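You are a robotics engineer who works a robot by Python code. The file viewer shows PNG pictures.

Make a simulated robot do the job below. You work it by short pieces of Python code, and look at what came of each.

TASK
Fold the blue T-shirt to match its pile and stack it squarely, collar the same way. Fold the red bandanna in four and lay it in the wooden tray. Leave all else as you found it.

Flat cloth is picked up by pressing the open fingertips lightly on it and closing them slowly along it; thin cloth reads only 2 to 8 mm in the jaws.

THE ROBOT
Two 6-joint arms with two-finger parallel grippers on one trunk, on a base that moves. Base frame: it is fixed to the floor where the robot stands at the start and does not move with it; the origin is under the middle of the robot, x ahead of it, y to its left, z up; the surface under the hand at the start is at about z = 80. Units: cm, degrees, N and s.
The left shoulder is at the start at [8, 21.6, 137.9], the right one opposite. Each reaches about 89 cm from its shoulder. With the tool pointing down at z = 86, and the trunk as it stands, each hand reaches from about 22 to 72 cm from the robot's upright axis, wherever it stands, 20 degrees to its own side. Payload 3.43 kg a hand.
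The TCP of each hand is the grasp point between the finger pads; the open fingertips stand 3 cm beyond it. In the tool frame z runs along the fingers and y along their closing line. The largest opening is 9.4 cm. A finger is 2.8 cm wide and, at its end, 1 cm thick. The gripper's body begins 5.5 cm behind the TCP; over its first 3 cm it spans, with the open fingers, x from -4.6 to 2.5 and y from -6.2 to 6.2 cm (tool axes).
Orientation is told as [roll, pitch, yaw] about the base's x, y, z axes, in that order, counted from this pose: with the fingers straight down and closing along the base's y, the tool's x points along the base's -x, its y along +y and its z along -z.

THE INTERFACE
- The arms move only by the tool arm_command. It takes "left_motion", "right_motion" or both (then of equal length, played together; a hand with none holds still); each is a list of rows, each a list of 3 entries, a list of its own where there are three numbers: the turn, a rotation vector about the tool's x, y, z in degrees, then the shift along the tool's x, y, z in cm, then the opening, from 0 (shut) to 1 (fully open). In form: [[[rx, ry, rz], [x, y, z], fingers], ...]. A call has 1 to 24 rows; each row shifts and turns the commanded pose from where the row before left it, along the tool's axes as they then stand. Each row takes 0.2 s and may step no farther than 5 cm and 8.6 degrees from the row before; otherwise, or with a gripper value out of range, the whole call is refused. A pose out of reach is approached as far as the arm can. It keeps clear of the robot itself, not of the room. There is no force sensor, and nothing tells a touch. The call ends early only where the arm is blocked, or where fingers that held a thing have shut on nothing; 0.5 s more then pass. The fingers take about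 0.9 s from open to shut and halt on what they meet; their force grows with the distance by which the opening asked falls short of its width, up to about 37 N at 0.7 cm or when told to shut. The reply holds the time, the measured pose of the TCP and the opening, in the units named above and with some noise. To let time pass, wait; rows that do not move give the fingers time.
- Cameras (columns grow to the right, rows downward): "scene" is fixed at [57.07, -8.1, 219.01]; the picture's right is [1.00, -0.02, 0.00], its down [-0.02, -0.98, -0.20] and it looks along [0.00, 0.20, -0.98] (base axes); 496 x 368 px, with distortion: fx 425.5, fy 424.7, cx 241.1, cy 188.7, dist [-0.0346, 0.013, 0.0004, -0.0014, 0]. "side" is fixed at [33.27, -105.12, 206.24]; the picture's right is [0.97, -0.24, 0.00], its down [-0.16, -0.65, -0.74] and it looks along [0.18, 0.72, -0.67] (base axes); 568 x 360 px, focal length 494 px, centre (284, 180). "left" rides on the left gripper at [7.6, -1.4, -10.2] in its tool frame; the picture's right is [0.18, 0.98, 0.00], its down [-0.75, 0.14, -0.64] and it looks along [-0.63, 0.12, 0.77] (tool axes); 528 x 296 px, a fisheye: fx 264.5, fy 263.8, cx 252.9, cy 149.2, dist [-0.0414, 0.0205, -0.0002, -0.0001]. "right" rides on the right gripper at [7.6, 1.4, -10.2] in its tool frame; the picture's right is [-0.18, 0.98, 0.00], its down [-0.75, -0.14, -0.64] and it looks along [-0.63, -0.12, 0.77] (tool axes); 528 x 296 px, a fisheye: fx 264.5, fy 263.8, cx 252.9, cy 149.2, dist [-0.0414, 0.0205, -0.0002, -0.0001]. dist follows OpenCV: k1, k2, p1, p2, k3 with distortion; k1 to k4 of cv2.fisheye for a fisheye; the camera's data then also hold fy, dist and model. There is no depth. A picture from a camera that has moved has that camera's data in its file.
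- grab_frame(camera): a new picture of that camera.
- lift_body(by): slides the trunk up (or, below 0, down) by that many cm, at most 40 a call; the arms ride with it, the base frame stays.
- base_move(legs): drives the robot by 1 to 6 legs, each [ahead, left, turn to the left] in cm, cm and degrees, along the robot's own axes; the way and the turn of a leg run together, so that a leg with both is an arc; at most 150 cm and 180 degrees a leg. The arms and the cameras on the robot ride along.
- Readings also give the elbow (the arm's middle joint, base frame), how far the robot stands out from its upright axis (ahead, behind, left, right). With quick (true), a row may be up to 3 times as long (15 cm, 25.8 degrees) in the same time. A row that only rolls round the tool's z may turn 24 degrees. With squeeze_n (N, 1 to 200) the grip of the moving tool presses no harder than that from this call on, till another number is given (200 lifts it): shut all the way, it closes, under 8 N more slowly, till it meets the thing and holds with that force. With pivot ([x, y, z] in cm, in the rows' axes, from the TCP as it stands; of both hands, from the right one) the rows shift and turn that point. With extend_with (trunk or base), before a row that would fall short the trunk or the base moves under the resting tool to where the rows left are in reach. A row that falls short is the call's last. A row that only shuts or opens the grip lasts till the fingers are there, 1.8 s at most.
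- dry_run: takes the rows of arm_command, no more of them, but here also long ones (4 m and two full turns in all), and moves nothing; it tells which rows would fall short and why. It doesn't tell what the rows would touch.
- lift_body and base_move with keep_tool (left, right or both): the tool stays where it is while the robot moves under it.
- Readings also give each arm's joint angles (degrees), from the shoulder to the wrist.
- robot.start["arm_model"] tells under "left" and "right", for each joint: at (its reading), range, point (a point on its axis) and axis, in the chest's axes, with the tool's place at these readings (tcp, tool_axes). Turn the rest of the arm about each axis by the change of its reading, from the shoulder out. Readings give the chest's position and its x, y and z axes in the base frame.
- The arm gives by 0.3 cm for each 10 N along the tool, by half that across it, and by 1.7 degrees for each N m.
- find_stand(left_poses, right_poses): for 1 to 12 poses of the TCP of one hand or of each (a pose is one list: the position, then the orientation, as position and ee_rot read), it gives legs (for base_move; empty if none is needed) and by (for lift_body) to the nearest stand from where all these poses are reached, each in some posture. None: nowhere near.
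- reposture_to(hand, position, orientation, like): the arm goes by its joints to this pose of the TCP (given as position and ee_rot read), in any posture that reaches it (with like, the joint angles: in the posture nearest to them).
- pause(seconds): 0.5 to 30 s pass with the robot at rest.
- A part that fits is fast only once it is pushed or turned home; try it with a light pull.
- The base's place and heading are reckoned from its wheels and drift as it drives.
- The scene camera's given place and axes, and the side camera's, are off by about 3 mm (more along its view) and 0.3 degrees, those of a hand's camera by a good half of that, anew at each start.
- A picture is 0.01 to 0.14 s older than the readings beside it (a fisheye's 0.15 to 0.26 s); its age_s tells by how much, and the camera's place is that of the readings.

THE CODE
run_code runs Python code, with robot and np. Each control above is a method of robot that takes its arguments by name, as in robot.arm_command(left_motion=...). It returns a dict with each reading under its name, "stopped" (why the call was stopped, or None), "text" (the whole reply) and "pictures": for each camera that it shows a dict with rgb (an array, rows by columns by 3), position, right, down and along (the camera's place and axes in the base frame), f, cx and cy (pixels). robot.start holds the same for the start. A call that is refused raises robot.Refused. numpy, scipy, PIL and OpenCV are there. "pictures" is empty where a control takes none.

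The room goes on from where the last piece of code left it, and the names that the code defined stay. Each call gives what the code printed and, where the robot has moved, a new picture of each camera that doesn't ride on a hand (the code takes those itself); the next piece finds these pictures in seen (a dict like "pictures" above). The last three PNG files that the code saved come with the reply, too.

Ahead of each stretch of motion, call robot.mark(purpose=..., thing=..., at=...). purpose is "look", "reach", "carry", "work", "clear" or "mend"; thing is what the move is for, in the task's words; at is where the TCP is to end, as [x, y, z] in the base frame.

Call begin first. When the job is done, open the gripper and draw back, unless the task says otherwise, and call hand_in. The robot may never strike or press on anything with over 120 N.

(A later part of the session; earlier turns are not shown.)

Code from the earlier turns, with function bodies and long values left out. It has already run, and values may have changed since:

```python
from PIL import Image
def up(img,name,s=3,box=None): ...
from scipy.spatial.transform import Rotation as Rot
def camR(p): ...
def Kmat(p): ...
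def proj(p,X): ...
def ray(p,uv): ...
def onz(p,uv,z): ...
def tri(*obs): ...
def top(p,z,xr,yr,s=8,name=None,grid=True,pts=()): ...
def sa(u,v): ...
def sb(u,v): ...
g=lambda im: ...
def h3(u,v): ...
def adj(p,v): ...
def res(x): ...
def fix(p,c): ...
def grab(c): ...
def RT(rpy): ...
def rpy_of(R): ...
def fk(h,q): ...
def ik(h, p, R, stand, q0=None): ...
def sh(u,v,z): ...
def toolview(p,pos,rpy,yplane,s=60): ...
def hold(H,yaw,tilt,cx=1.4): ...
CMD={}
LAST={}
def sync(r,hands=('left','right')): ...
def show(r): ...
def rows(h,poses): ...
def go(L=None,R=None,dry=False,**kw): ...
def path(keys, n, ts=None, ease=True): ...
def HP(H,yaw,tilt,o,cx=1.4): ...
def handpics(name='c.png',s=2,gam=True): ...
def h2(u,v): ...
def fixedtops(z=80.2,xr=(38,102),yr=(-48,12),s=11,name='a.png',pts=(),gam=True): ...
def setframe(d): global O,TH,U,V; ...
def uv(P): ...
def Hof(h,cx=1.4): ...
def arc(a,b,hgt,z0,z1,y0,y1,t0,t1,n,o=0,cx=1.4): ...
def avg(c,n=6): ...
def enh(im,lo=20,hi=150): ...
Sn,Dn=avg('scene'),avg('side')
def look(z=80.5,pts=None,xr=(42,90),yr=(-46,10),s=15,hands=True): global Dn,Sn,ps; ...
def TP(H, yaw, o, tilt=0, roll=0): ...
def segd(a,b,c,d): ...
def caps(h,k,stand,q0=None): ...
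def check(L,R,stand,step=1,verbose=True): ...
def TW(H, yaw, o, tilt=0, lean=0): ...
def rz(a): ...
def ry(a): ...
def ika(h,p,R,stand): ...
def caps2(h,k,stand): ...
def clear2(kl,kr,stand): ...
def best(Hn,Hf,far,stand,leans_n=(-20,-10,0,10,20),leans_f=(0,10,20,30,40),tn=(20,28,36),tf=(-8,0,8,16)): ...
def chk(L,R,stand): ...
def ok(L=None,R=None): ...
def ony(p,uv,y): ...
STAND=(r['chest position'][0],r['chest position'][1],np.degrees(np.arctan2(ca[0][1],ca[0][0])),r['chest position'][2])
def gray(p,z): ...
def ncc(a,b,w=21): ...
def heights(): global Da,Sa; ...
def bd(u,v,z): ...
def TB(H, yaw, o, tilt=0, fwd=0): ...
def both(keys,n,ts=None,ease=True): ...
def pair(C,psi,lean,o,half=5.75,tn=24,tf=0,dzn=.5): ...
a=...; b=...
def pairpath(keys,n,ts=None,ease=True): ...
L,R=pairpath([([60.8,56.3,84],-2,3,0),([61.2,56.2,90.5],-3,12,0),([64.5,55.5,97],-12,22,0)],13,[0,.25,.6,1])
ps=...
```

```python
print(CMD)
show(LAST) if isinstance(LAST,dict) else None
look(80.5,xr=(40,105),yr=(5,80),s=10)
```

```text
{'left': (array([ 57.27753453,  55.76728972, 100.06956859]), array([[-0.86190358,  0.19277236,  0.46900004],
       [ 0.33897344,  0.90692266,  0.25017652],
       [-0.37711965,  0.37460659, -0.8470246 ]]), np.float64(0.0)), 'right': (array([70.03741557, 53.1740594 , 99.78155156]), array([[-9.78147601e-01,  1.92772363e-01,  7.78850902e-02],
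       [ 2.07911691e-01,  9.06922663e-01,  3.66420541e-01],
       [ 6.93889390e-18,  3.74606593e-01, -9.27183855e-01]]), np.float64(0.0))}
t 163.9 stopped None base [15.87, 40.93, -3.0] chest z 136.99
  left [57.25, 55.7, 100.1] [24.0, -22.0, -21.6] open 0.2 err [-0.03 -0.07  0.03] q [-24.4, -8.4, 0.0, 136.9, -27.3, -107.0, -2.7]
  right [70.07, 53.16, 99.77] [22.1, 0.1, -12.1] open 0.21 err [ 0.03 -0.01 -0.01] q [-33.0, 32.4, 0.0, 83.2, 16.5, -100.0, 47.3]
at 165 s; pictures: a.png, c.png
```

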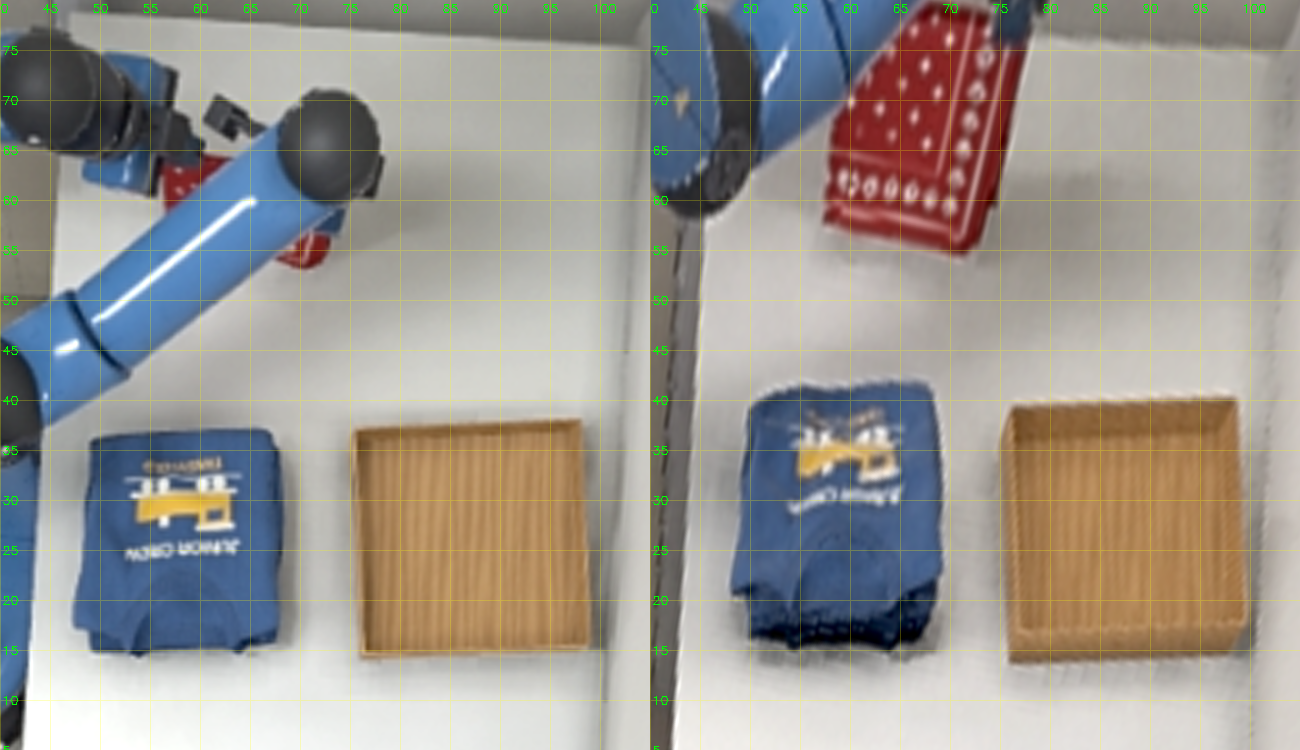

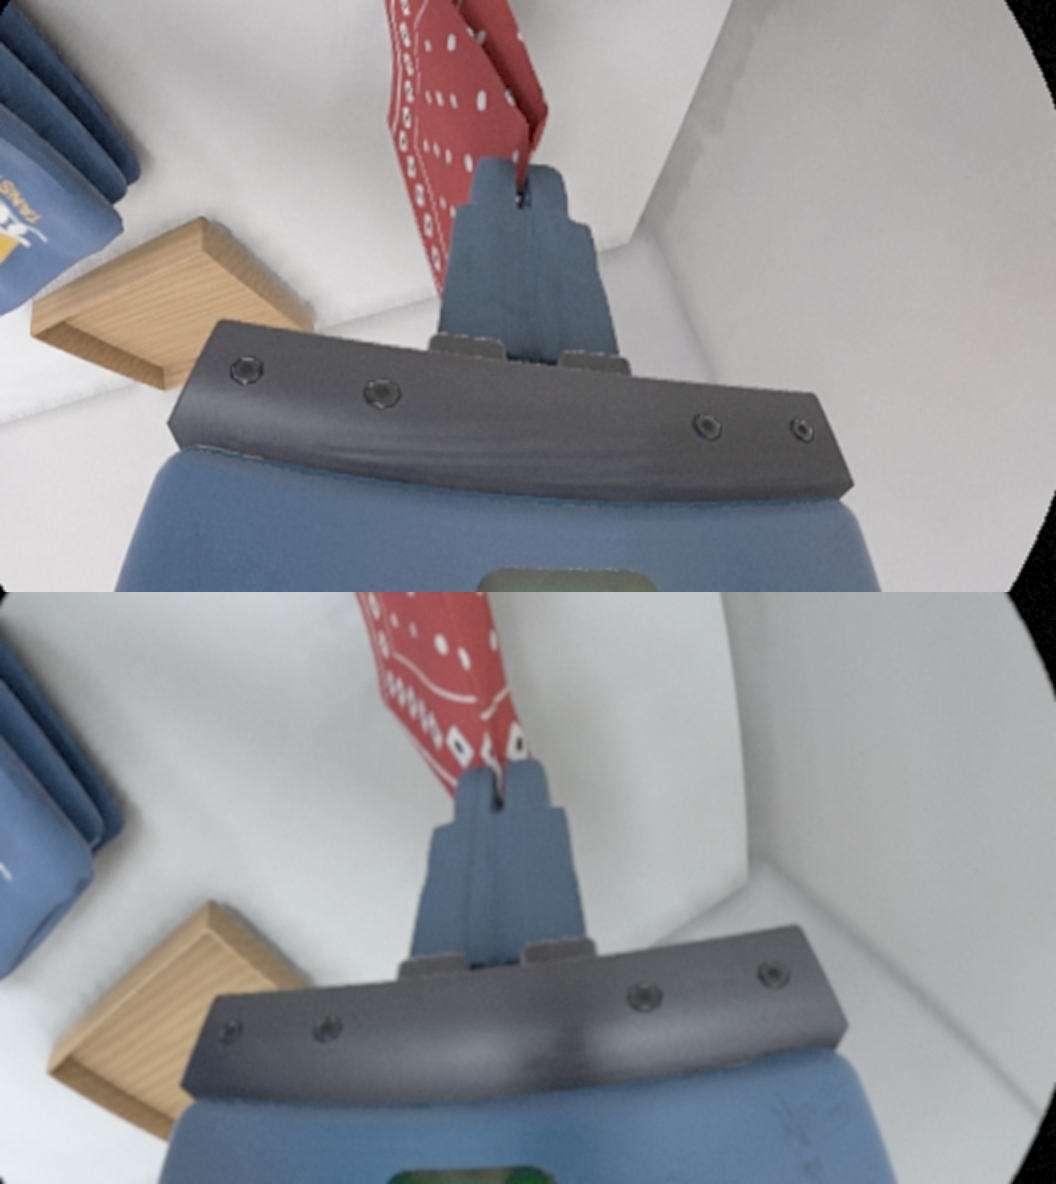

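```python
keys=[([79,47,100],-48,29,0),([89,35.5,100.2],-74,32,0),([93.6,26.2,98.3],-87.8,33,0)]
L,R=pairpath(keys,22,ts=[0,.42,.74,1])
print(chk(L,R,STAND))
if ok(L,R):
    robot.mark(purpose="carry",thing="red bandanna",at=[float(v) for v in R[-1][0]])
    go(L,R)
    look(82,xr=(65,110),yr=(5,55),s=15)
    up(Dn['rgb'],'b.png',3)
```

```text
clear [2.1, 2.1, 2.1, 2.0, 2.0, 2.0, 2.0, 2.0, 2.1, 2.2, 2.3, 2.2, 2.2, 2.1, 2.2, 2.2, 2.3, 2.3, 2.3, 2.2, 2.2, 2.2] pen 0 low 14.6 ('body', 'cam')
None
every row is in reach step 0.6
t 169.8 stopped None base [15.87, 40.93, -3.0] chest z 136.99
  left [91.45, 33.1, 101.06] [35.2, -19.9, -101.3] open 0.2 err [-0.07 -0.15 -0.02] q [-17.8, 44.5, 0.0, 57.7, 11.5, -63.9, -75.6]
  right [92.24, 20.2, 100.78] [32.9, 0.0, -87.6] open 0.21 err [ 0.05 -0.04 -0.04] q [-3.5, 41.7, 0.0, 65.1, 1.0, -73.9, 88.2]
at 170 s; pictures: scene, side, a.png, c.png, b.png
```

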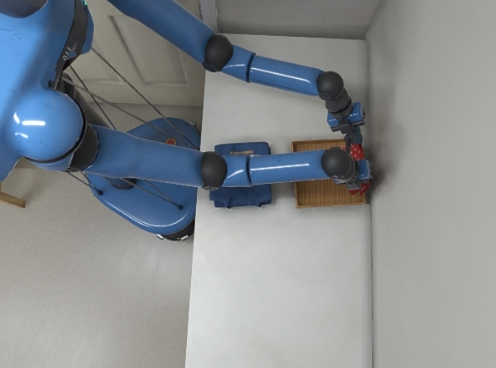

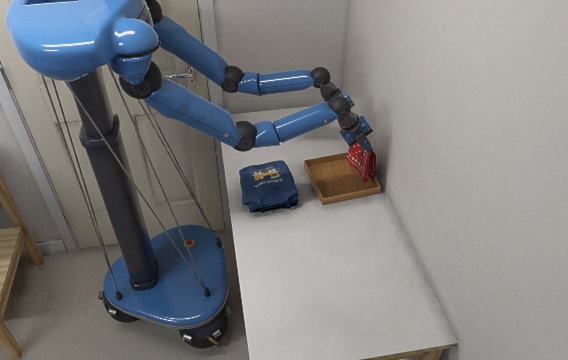

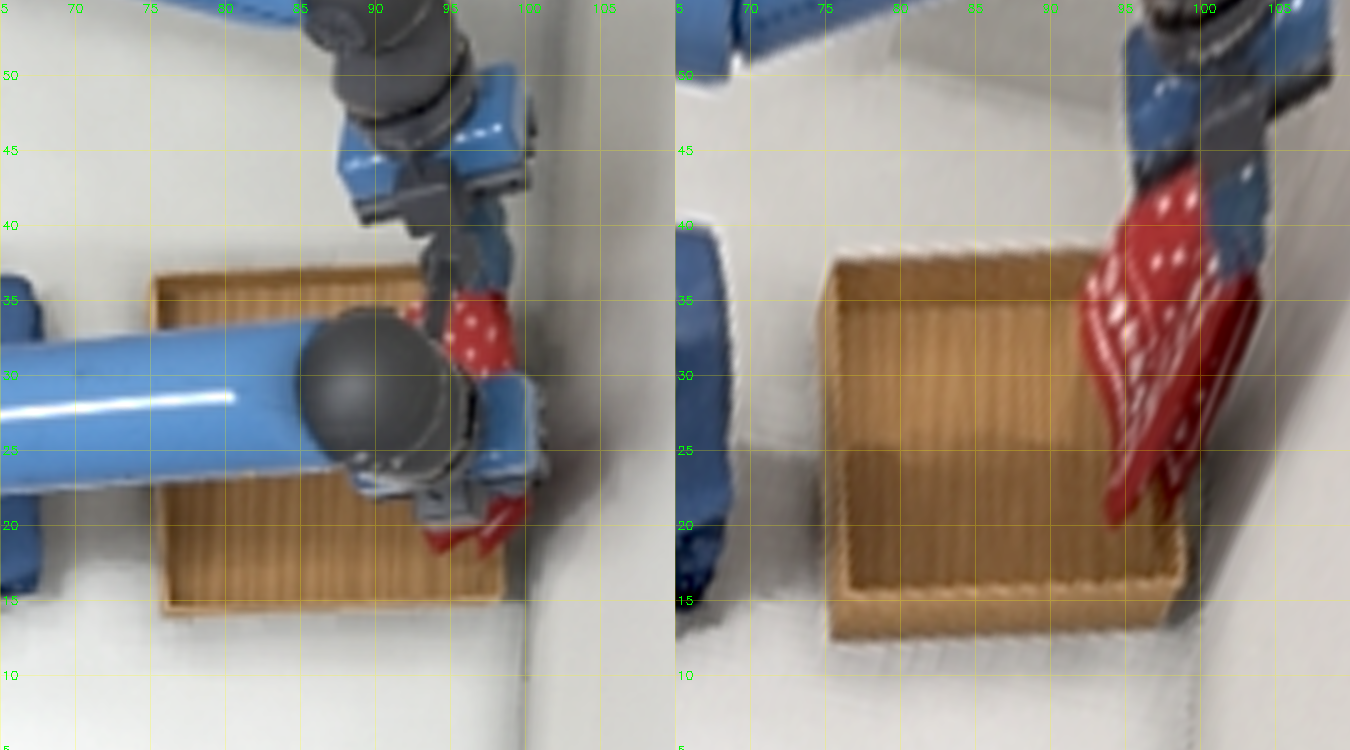

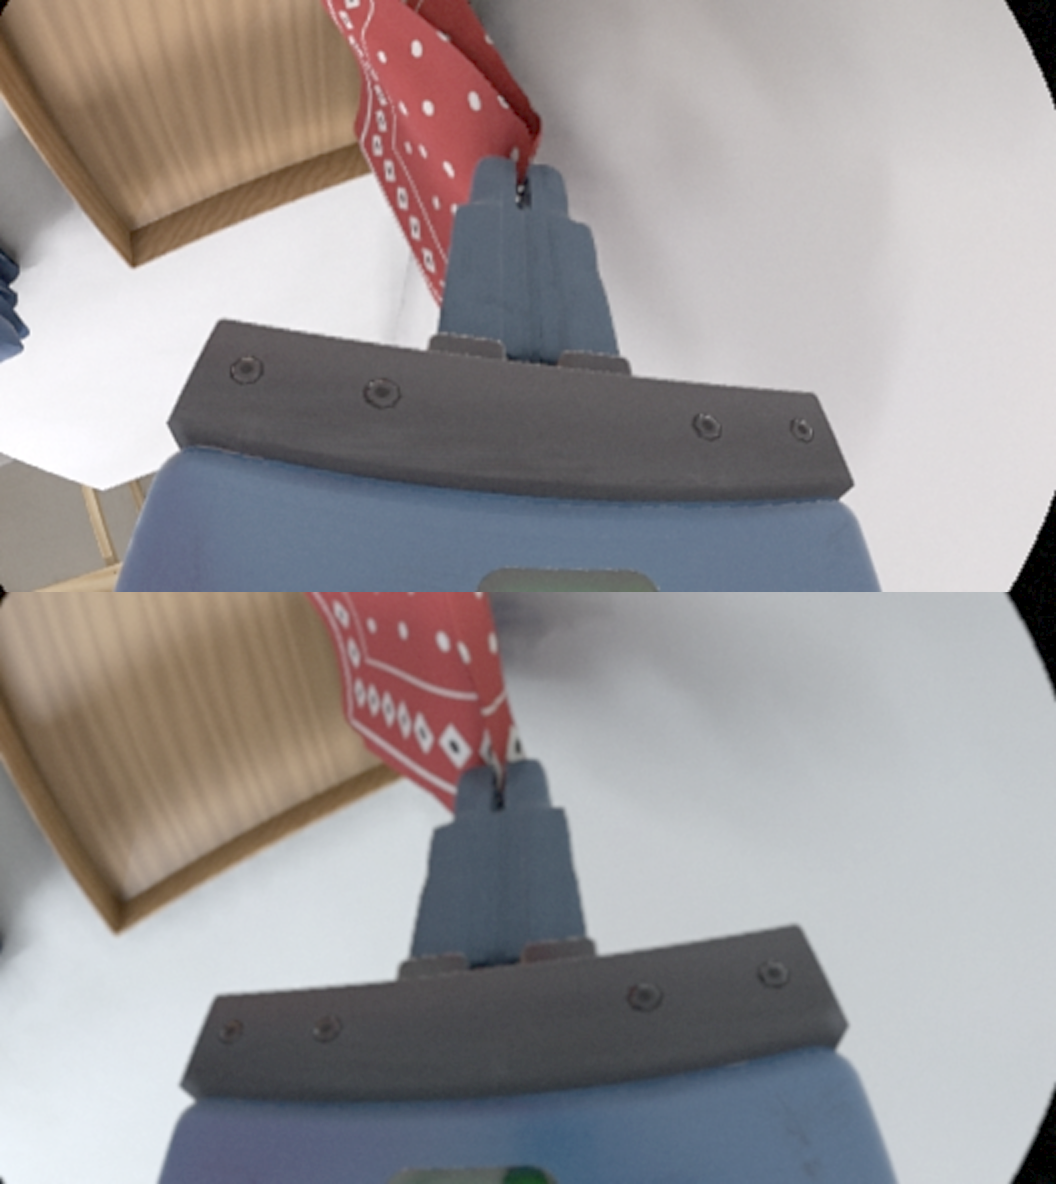

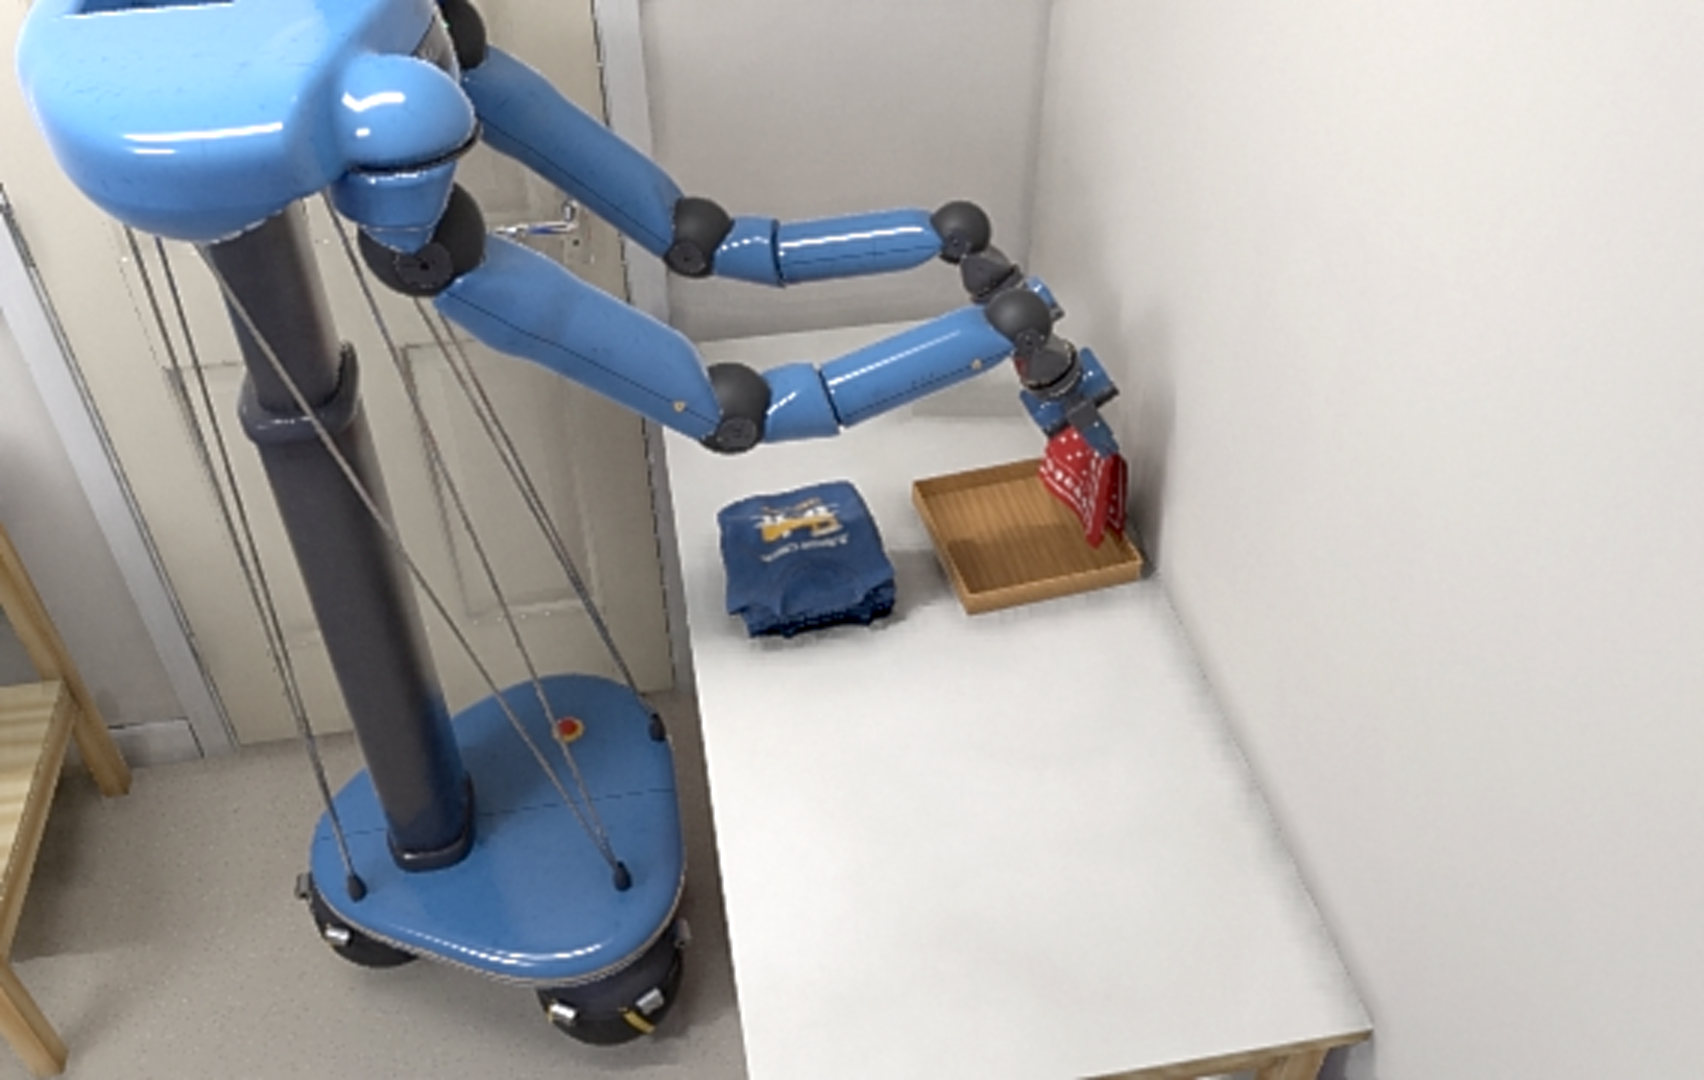

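```python
keys=[([95.0,26.2,96.3],-87.8,38,0),([93.6,26.15,95.1],-87.8,38,0),([90.6,26.1,93.9],-87.8,37,0),([87.6,26.0,91.6],-87.8,35,0)]
L,R=pairpath(keys,12,ts=[0,.3,.46,.7,1])
print(chk(L,R,STAND))
if ok(L,R):
    robot.mark(purpose="carry",thing="red bandanna",at=[float(v) for v in R[-1][0]])
    go(L,R)
    look(81,xr=(65,110),yr=(5,55),s=15)
    up(Dn['rgb'],'b.png',9,(290,110,400,220))
```

```text
clear [2.2, 2.2, 2.2, 2.2, 2.2, 2.2, 2.2, 2.2, 2.2, 2.2, 2.2, 2.2] pen 0 low 14.9 ('body', 'cam')
None
every row is in reach step 0.29
t 173.1 stopped None base [15.87, 40.93, -3.0] chest z 136.99
  left [85.39, 32.85, 94.28] [37.4, -19.3, -101.9] open 0.2 err [-0.04 -0.19 -0.03] q [-20.6, 31.1, 0.0, 68.7, 9.0, -59.3, -73.5]
  right [86.19, 20.03, 94.04] [35.2, 0.0, -87.5] open 0.21 err [ 0.08 -0.01 -0.02] q [-3.4, 27.3, 0.0, 77.1, 1.2, -69.2, 87.9]
at 173 s; pictures: scene, side, a.png, c.png, b.png
```

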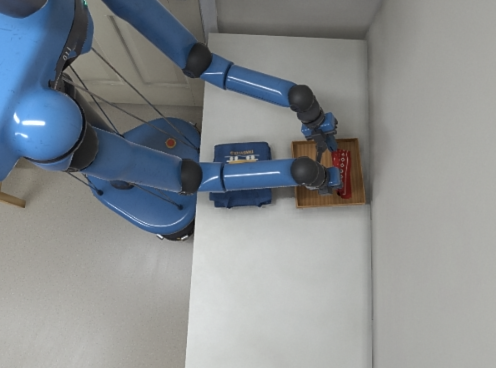

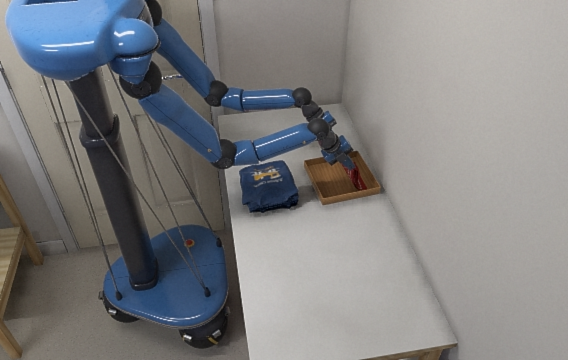

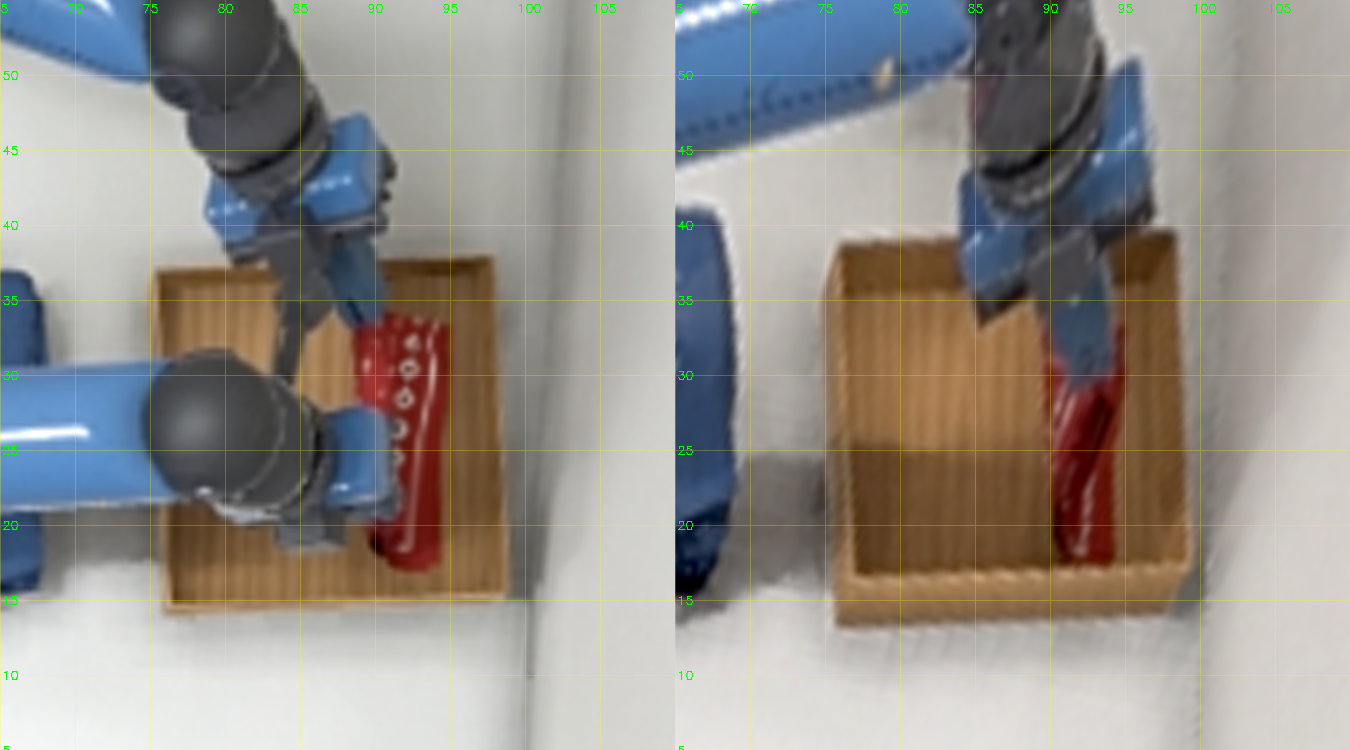

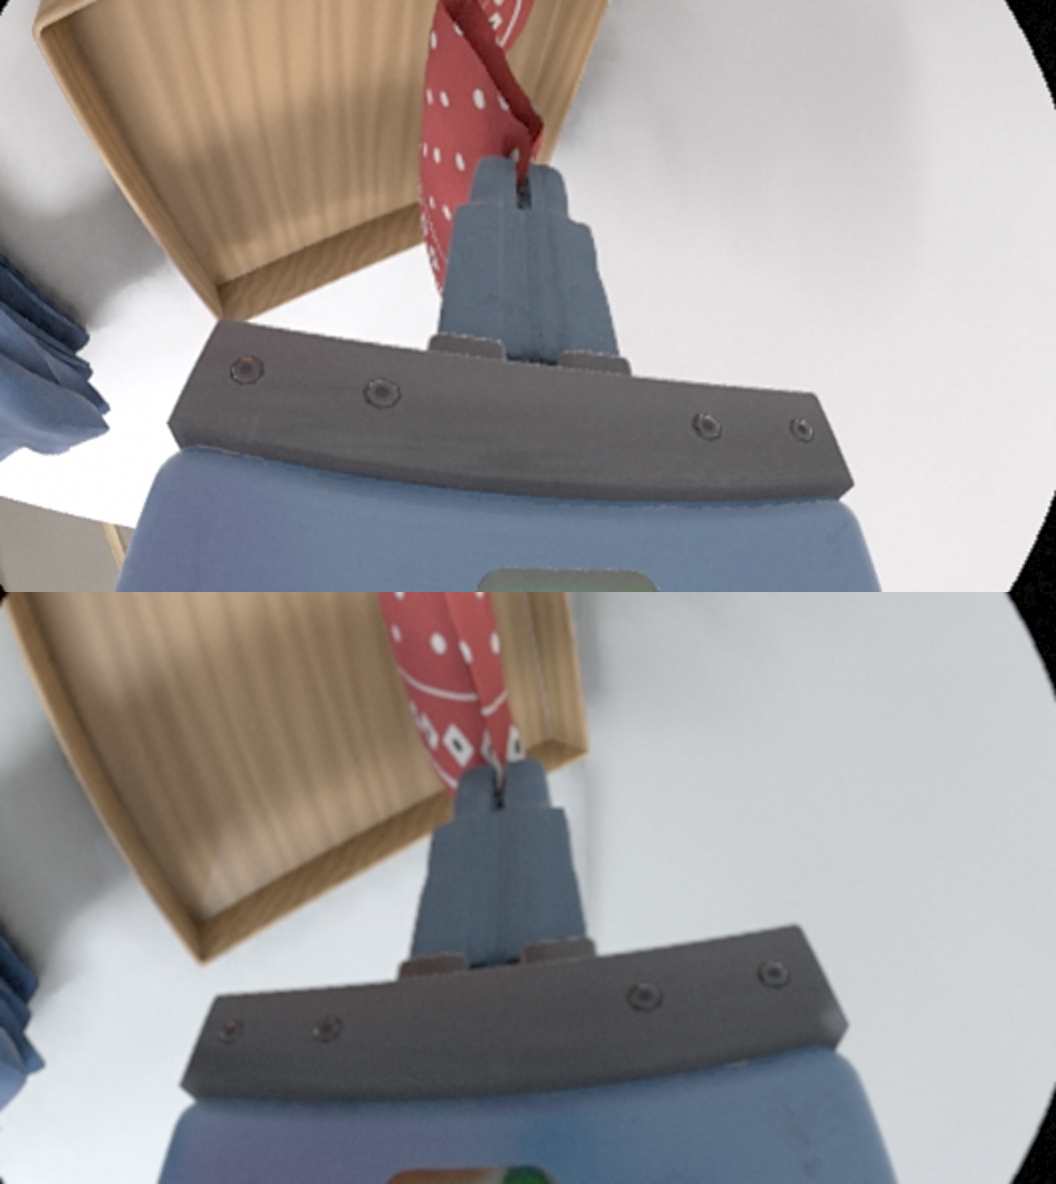

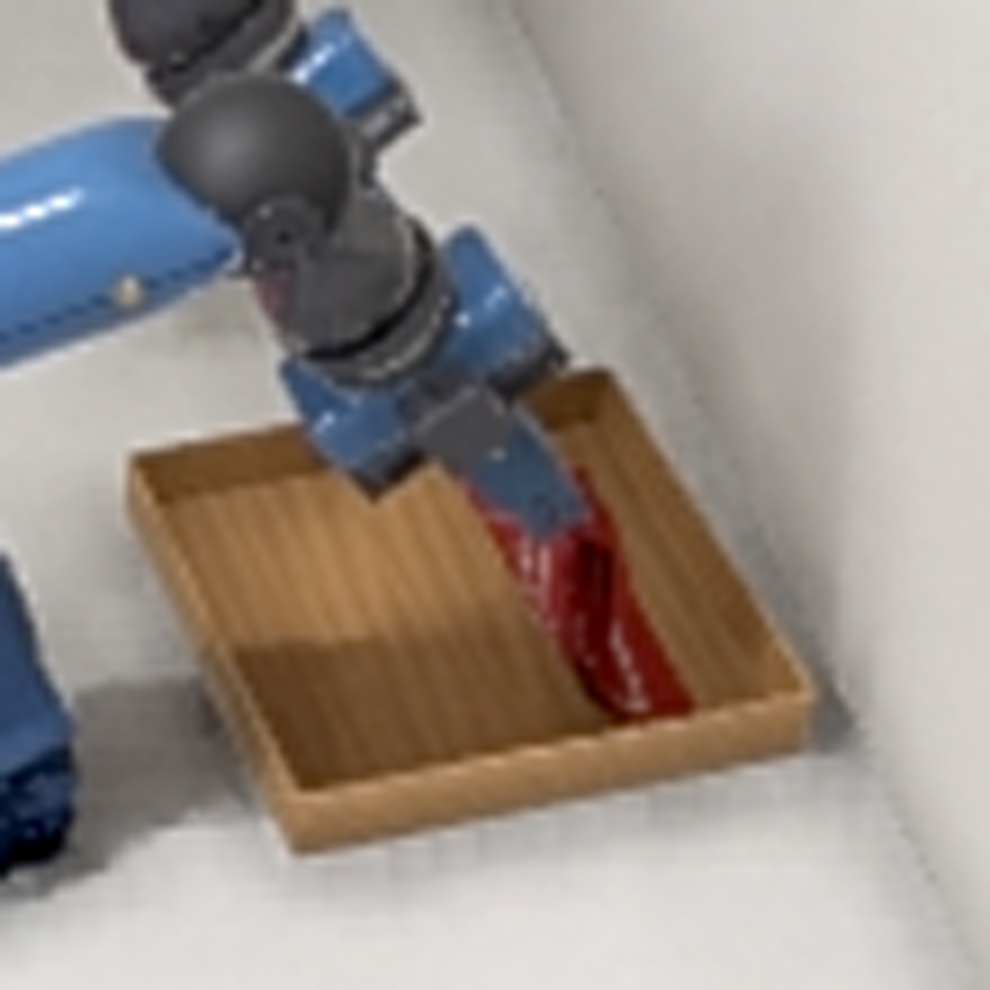

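```python
keys=[([85.3,25.95,88.2],-87.8,33,0),([82.6,25.85,84.6],-87.8,31,0),([80.5,25.8,81.9],-87.8,29,0)]
L,R=pairpath(keys,10,ts=[0,.34,.69,1])
print(chk(L,R,STAND))
if ok(L,R):
    robot.mark(purpose="carry",thing="red bandanna",at=[float(v) for v in R[-1][0]])
    go(L,R)
    look(81,xr=(60,105),yr=(5,55),s=15)
    up(Dn['rgb'],'b.png',8,(270,110,400,220))
```

```text
clear [2.2, 2.2, 2.2, 2.2, 2.2, 2.2, 2.2, 2.2, 2.2, 2.2] pen 0 low 6.1 ('body', 'cam')
None
every row is in reach step 0.33
t 175.7 stopped None base [15.87, 40.93, -3.0] chest z 136.99
  left [78.55, 32.69, 84.79] [31.0, -20.7, -99.9] open 0.2 err [-0.07 -0.16 -0.01] q [-23.1, 22.9, 0.0, 67.0, 10.5, -54.5, -71.5]
  right [79.33, 19.85, 84.5] [29.2, 0.1, -87.8] open 0.21 err [ 0.06  0.   -0.02] q [-3.3, 17.8, 0.0, 76.7, 1.1, -65.3, 88.0]
at 176 s; pictures: scene, side, a.png, c.png, b.png
```

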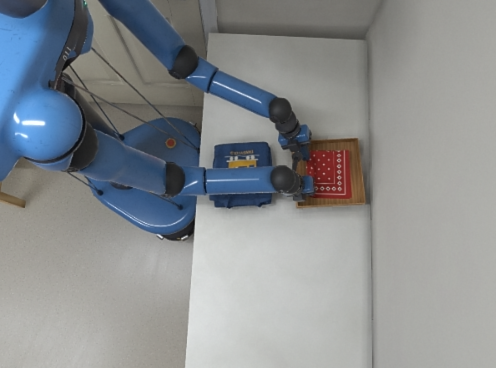

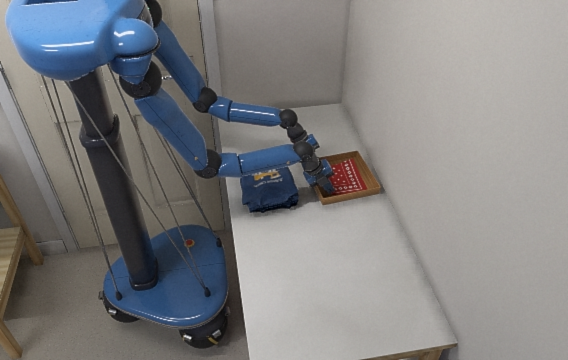

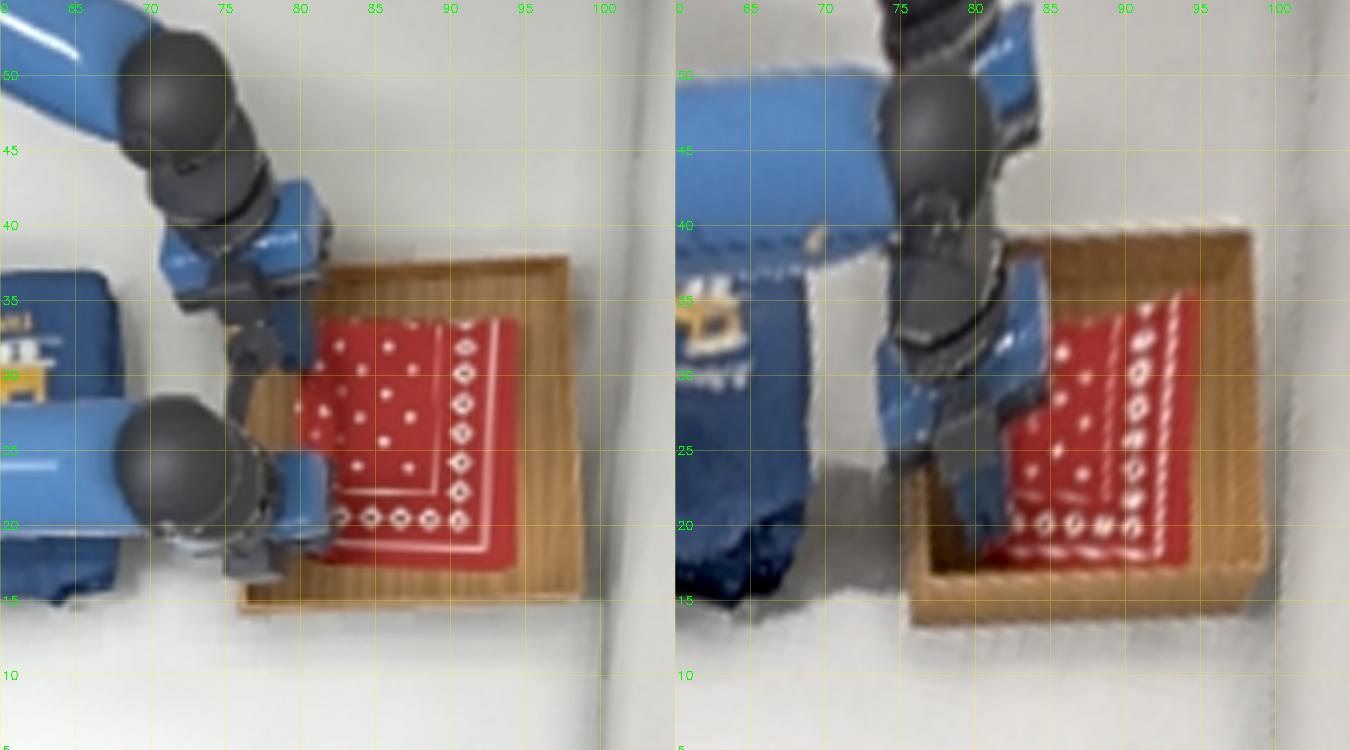

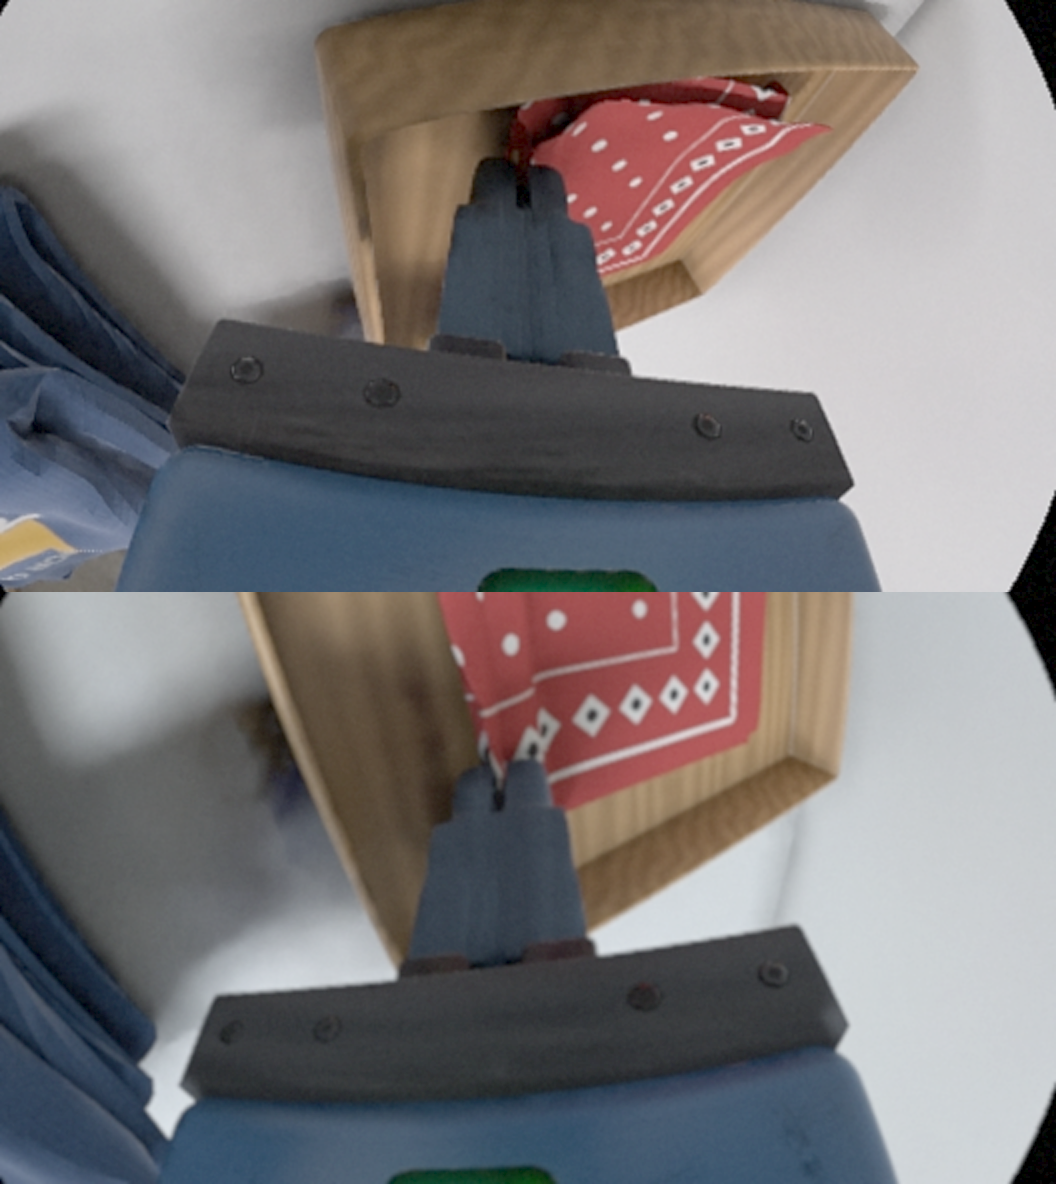

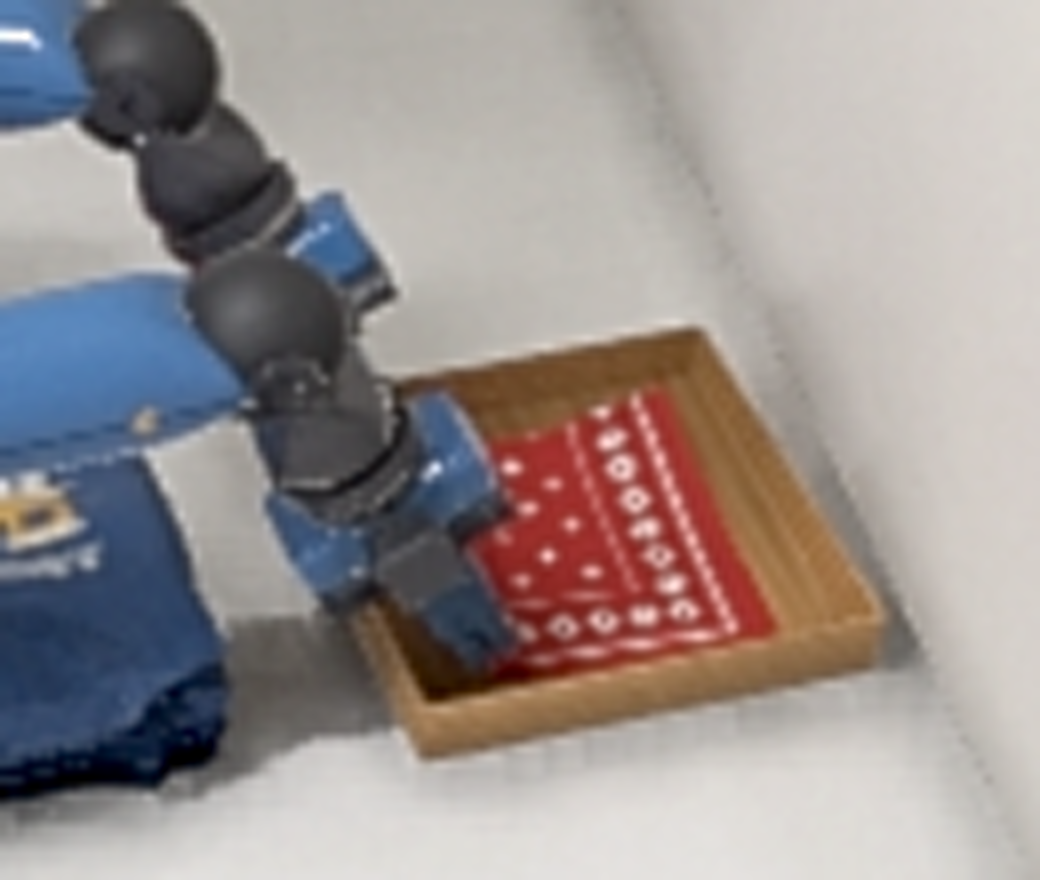

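```python
keys=[([80.25,25.8,82.15],-87.8,29,1.2),([79.9,25.8,82.6],-87.8,29,2.3),([79.0,25.8,84.0],-87.8,29,2.6),([76.6,25.8,89.0],-87.8,28,4.5)]
L,R=pairpath(keys,10,ts=[0,.22,.42,.64,1],ease=False)
for a in R: print(np.round(a[0]+a[1]@[0,0,3.],2),round(float(a[2]),2))
print(chk(L,R,STAND))
if ok(L,R):
    robot.mark(purpose="clear",thing="red bandanna",at=[float(v) for v in R[-1][0]])
    go(L,R)
    look(81,xr=(60,105),yr=(5,55),s=15)
    up(Dn['rgb'],'b.png',8,(270,110,400,220))
```

```text
[80.63 19.9  81.99] 0.55
[80.5  19.9  82.12] 1.09
[80.36 19.9  82.29] 1.64
[80.17 19.9  82.54] 2.19
[79.87 19.9  82.97] 2.41
[79.42 19.9  83.67] 2.55
[78.91 19.9  84.57] 2.92
[78.3  19.9  85.77] 3.44
[77.6  19.9  87.26] 3.97
[76.83 19.9  89.  ] 4.5
clear [2.2, 2.2, 2.2, 2.2, 2.2, 2.2, 2.2, 2.2, 2.2, 2.2] pen 0 low 6.2 ('body', 'cam')
None
every row is in reach step 0.38
t 178.3 stopped None base [15.86, 40.93, -3.0] chest z 136.99
  left [74.67, 32.69, 91.91] [30.1, -20.8, -99.4] open 4.52 err [-0.1  -0.17 -0.01] q [-25.1, 17.5, 0.0, 88.1, 8.0, -70.4, -66.0]
  right [75.4, 19.8, 91.64] [28.0, 0.2, -87.8] open 4.51 err [-0.02 -0.05 -0.01] q [-3.2, 13.2, 0.0, 96.4, 1.1, -81.6, 88.2]
at 178 s; pictures: scene, side, a.png, c.png, b.png
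```

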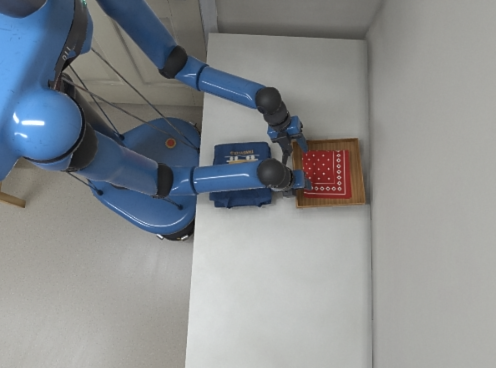

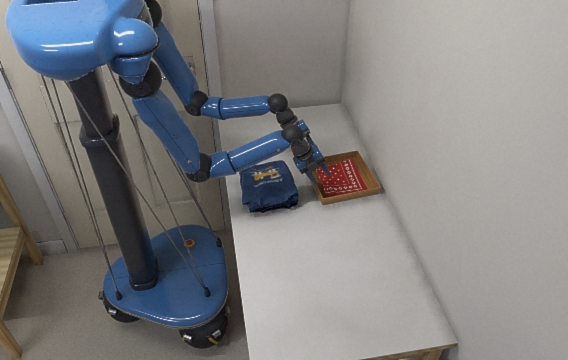

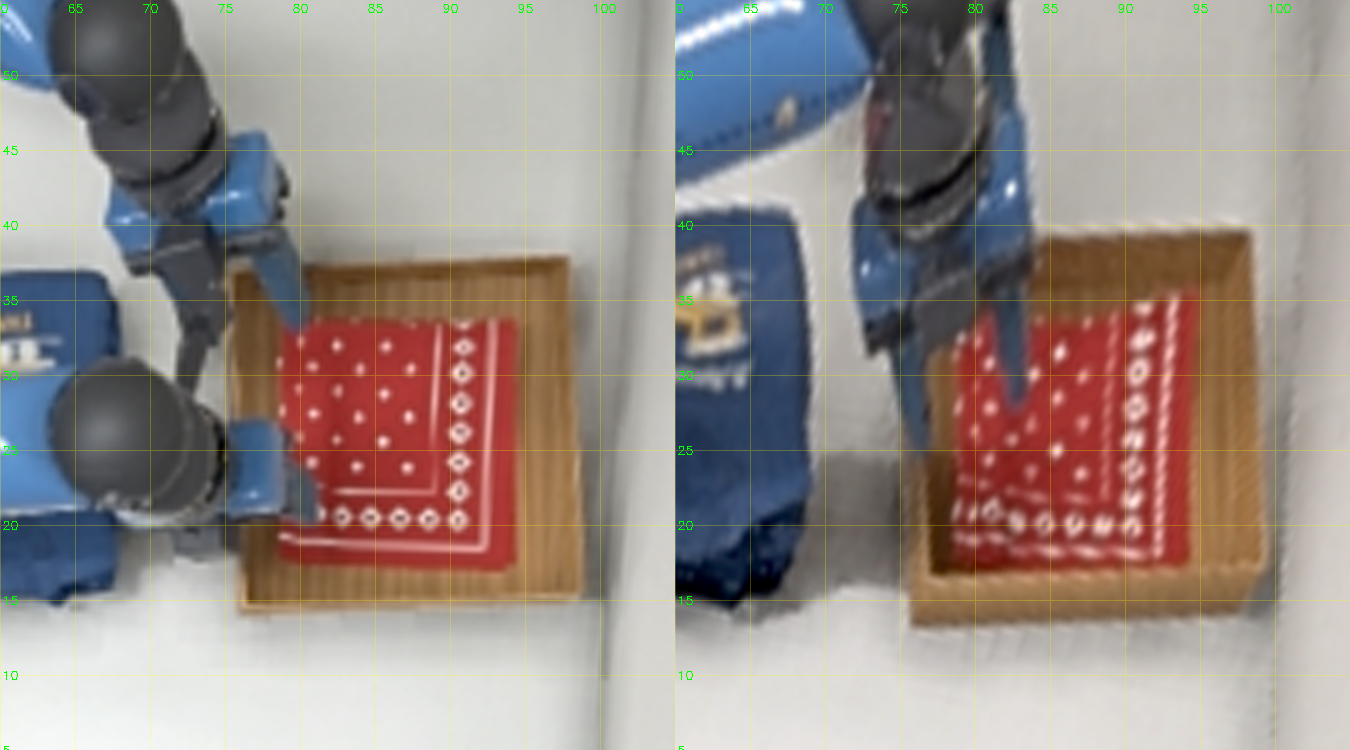

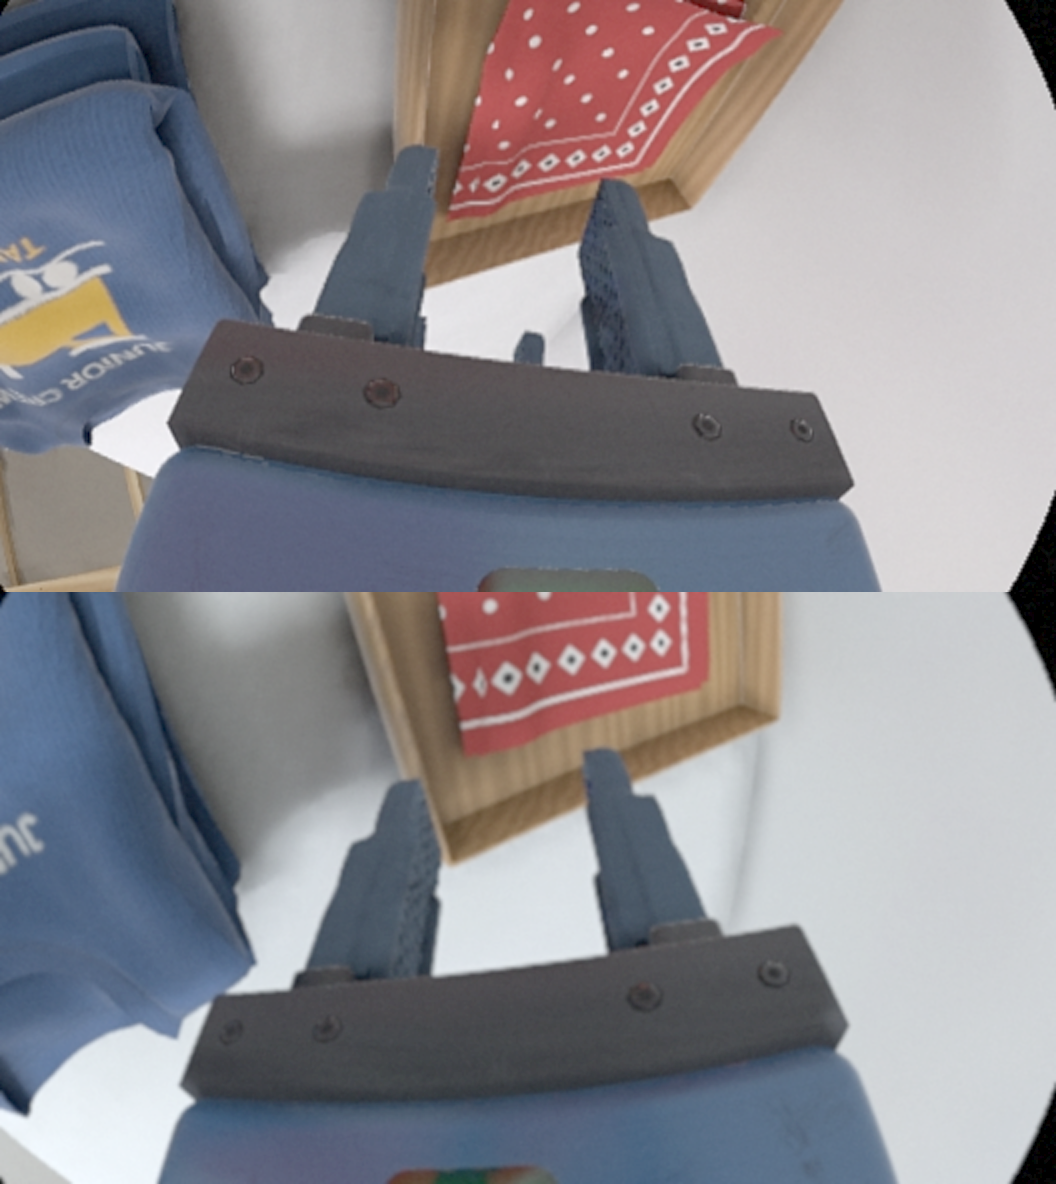

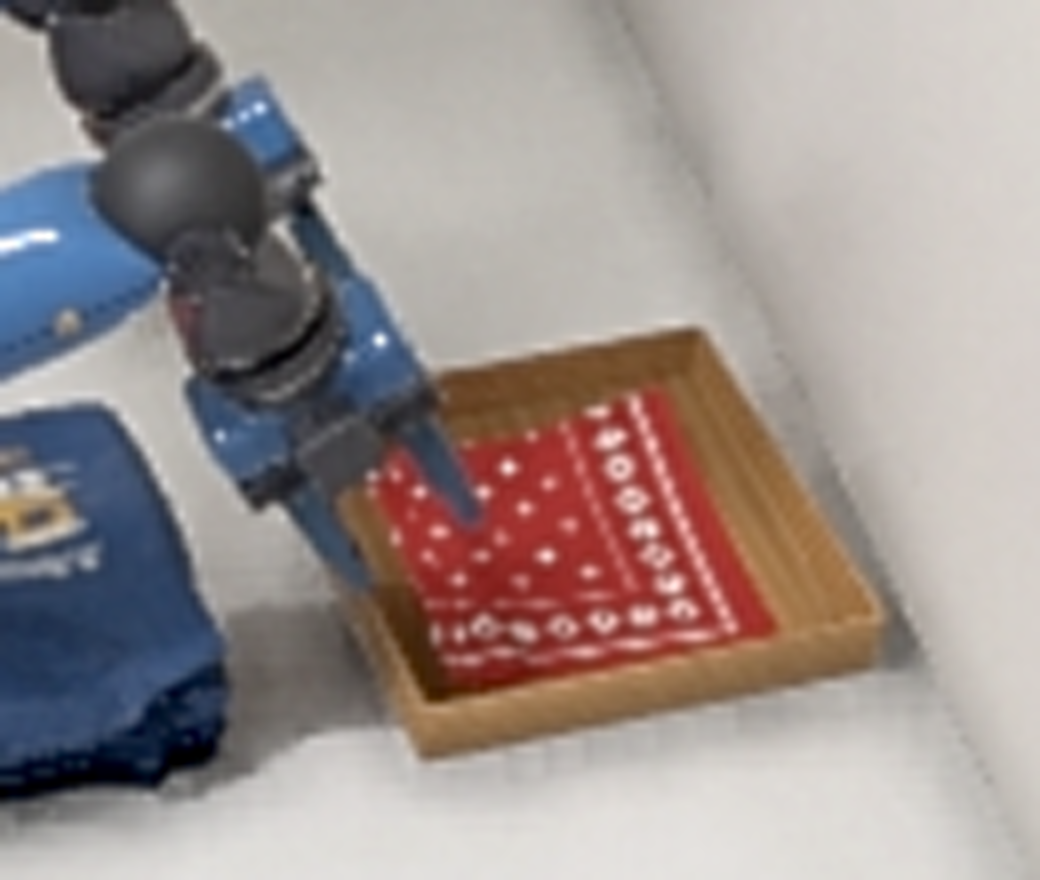

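```python
PL=avg('left',6); PR=avg('right',6)
up(PL['rgb'],'a.png',7,(230,0,410,120))
S6=avg('scene',12); D6=avg('side',12)
up(D6['rgb'],'b.png',16,(310,145,385,205))
up(S6['rgb'],'c.png',14,(290,132,372,212))
```

```text
at 178 s; pictures: a.png, b.png, c.png
```

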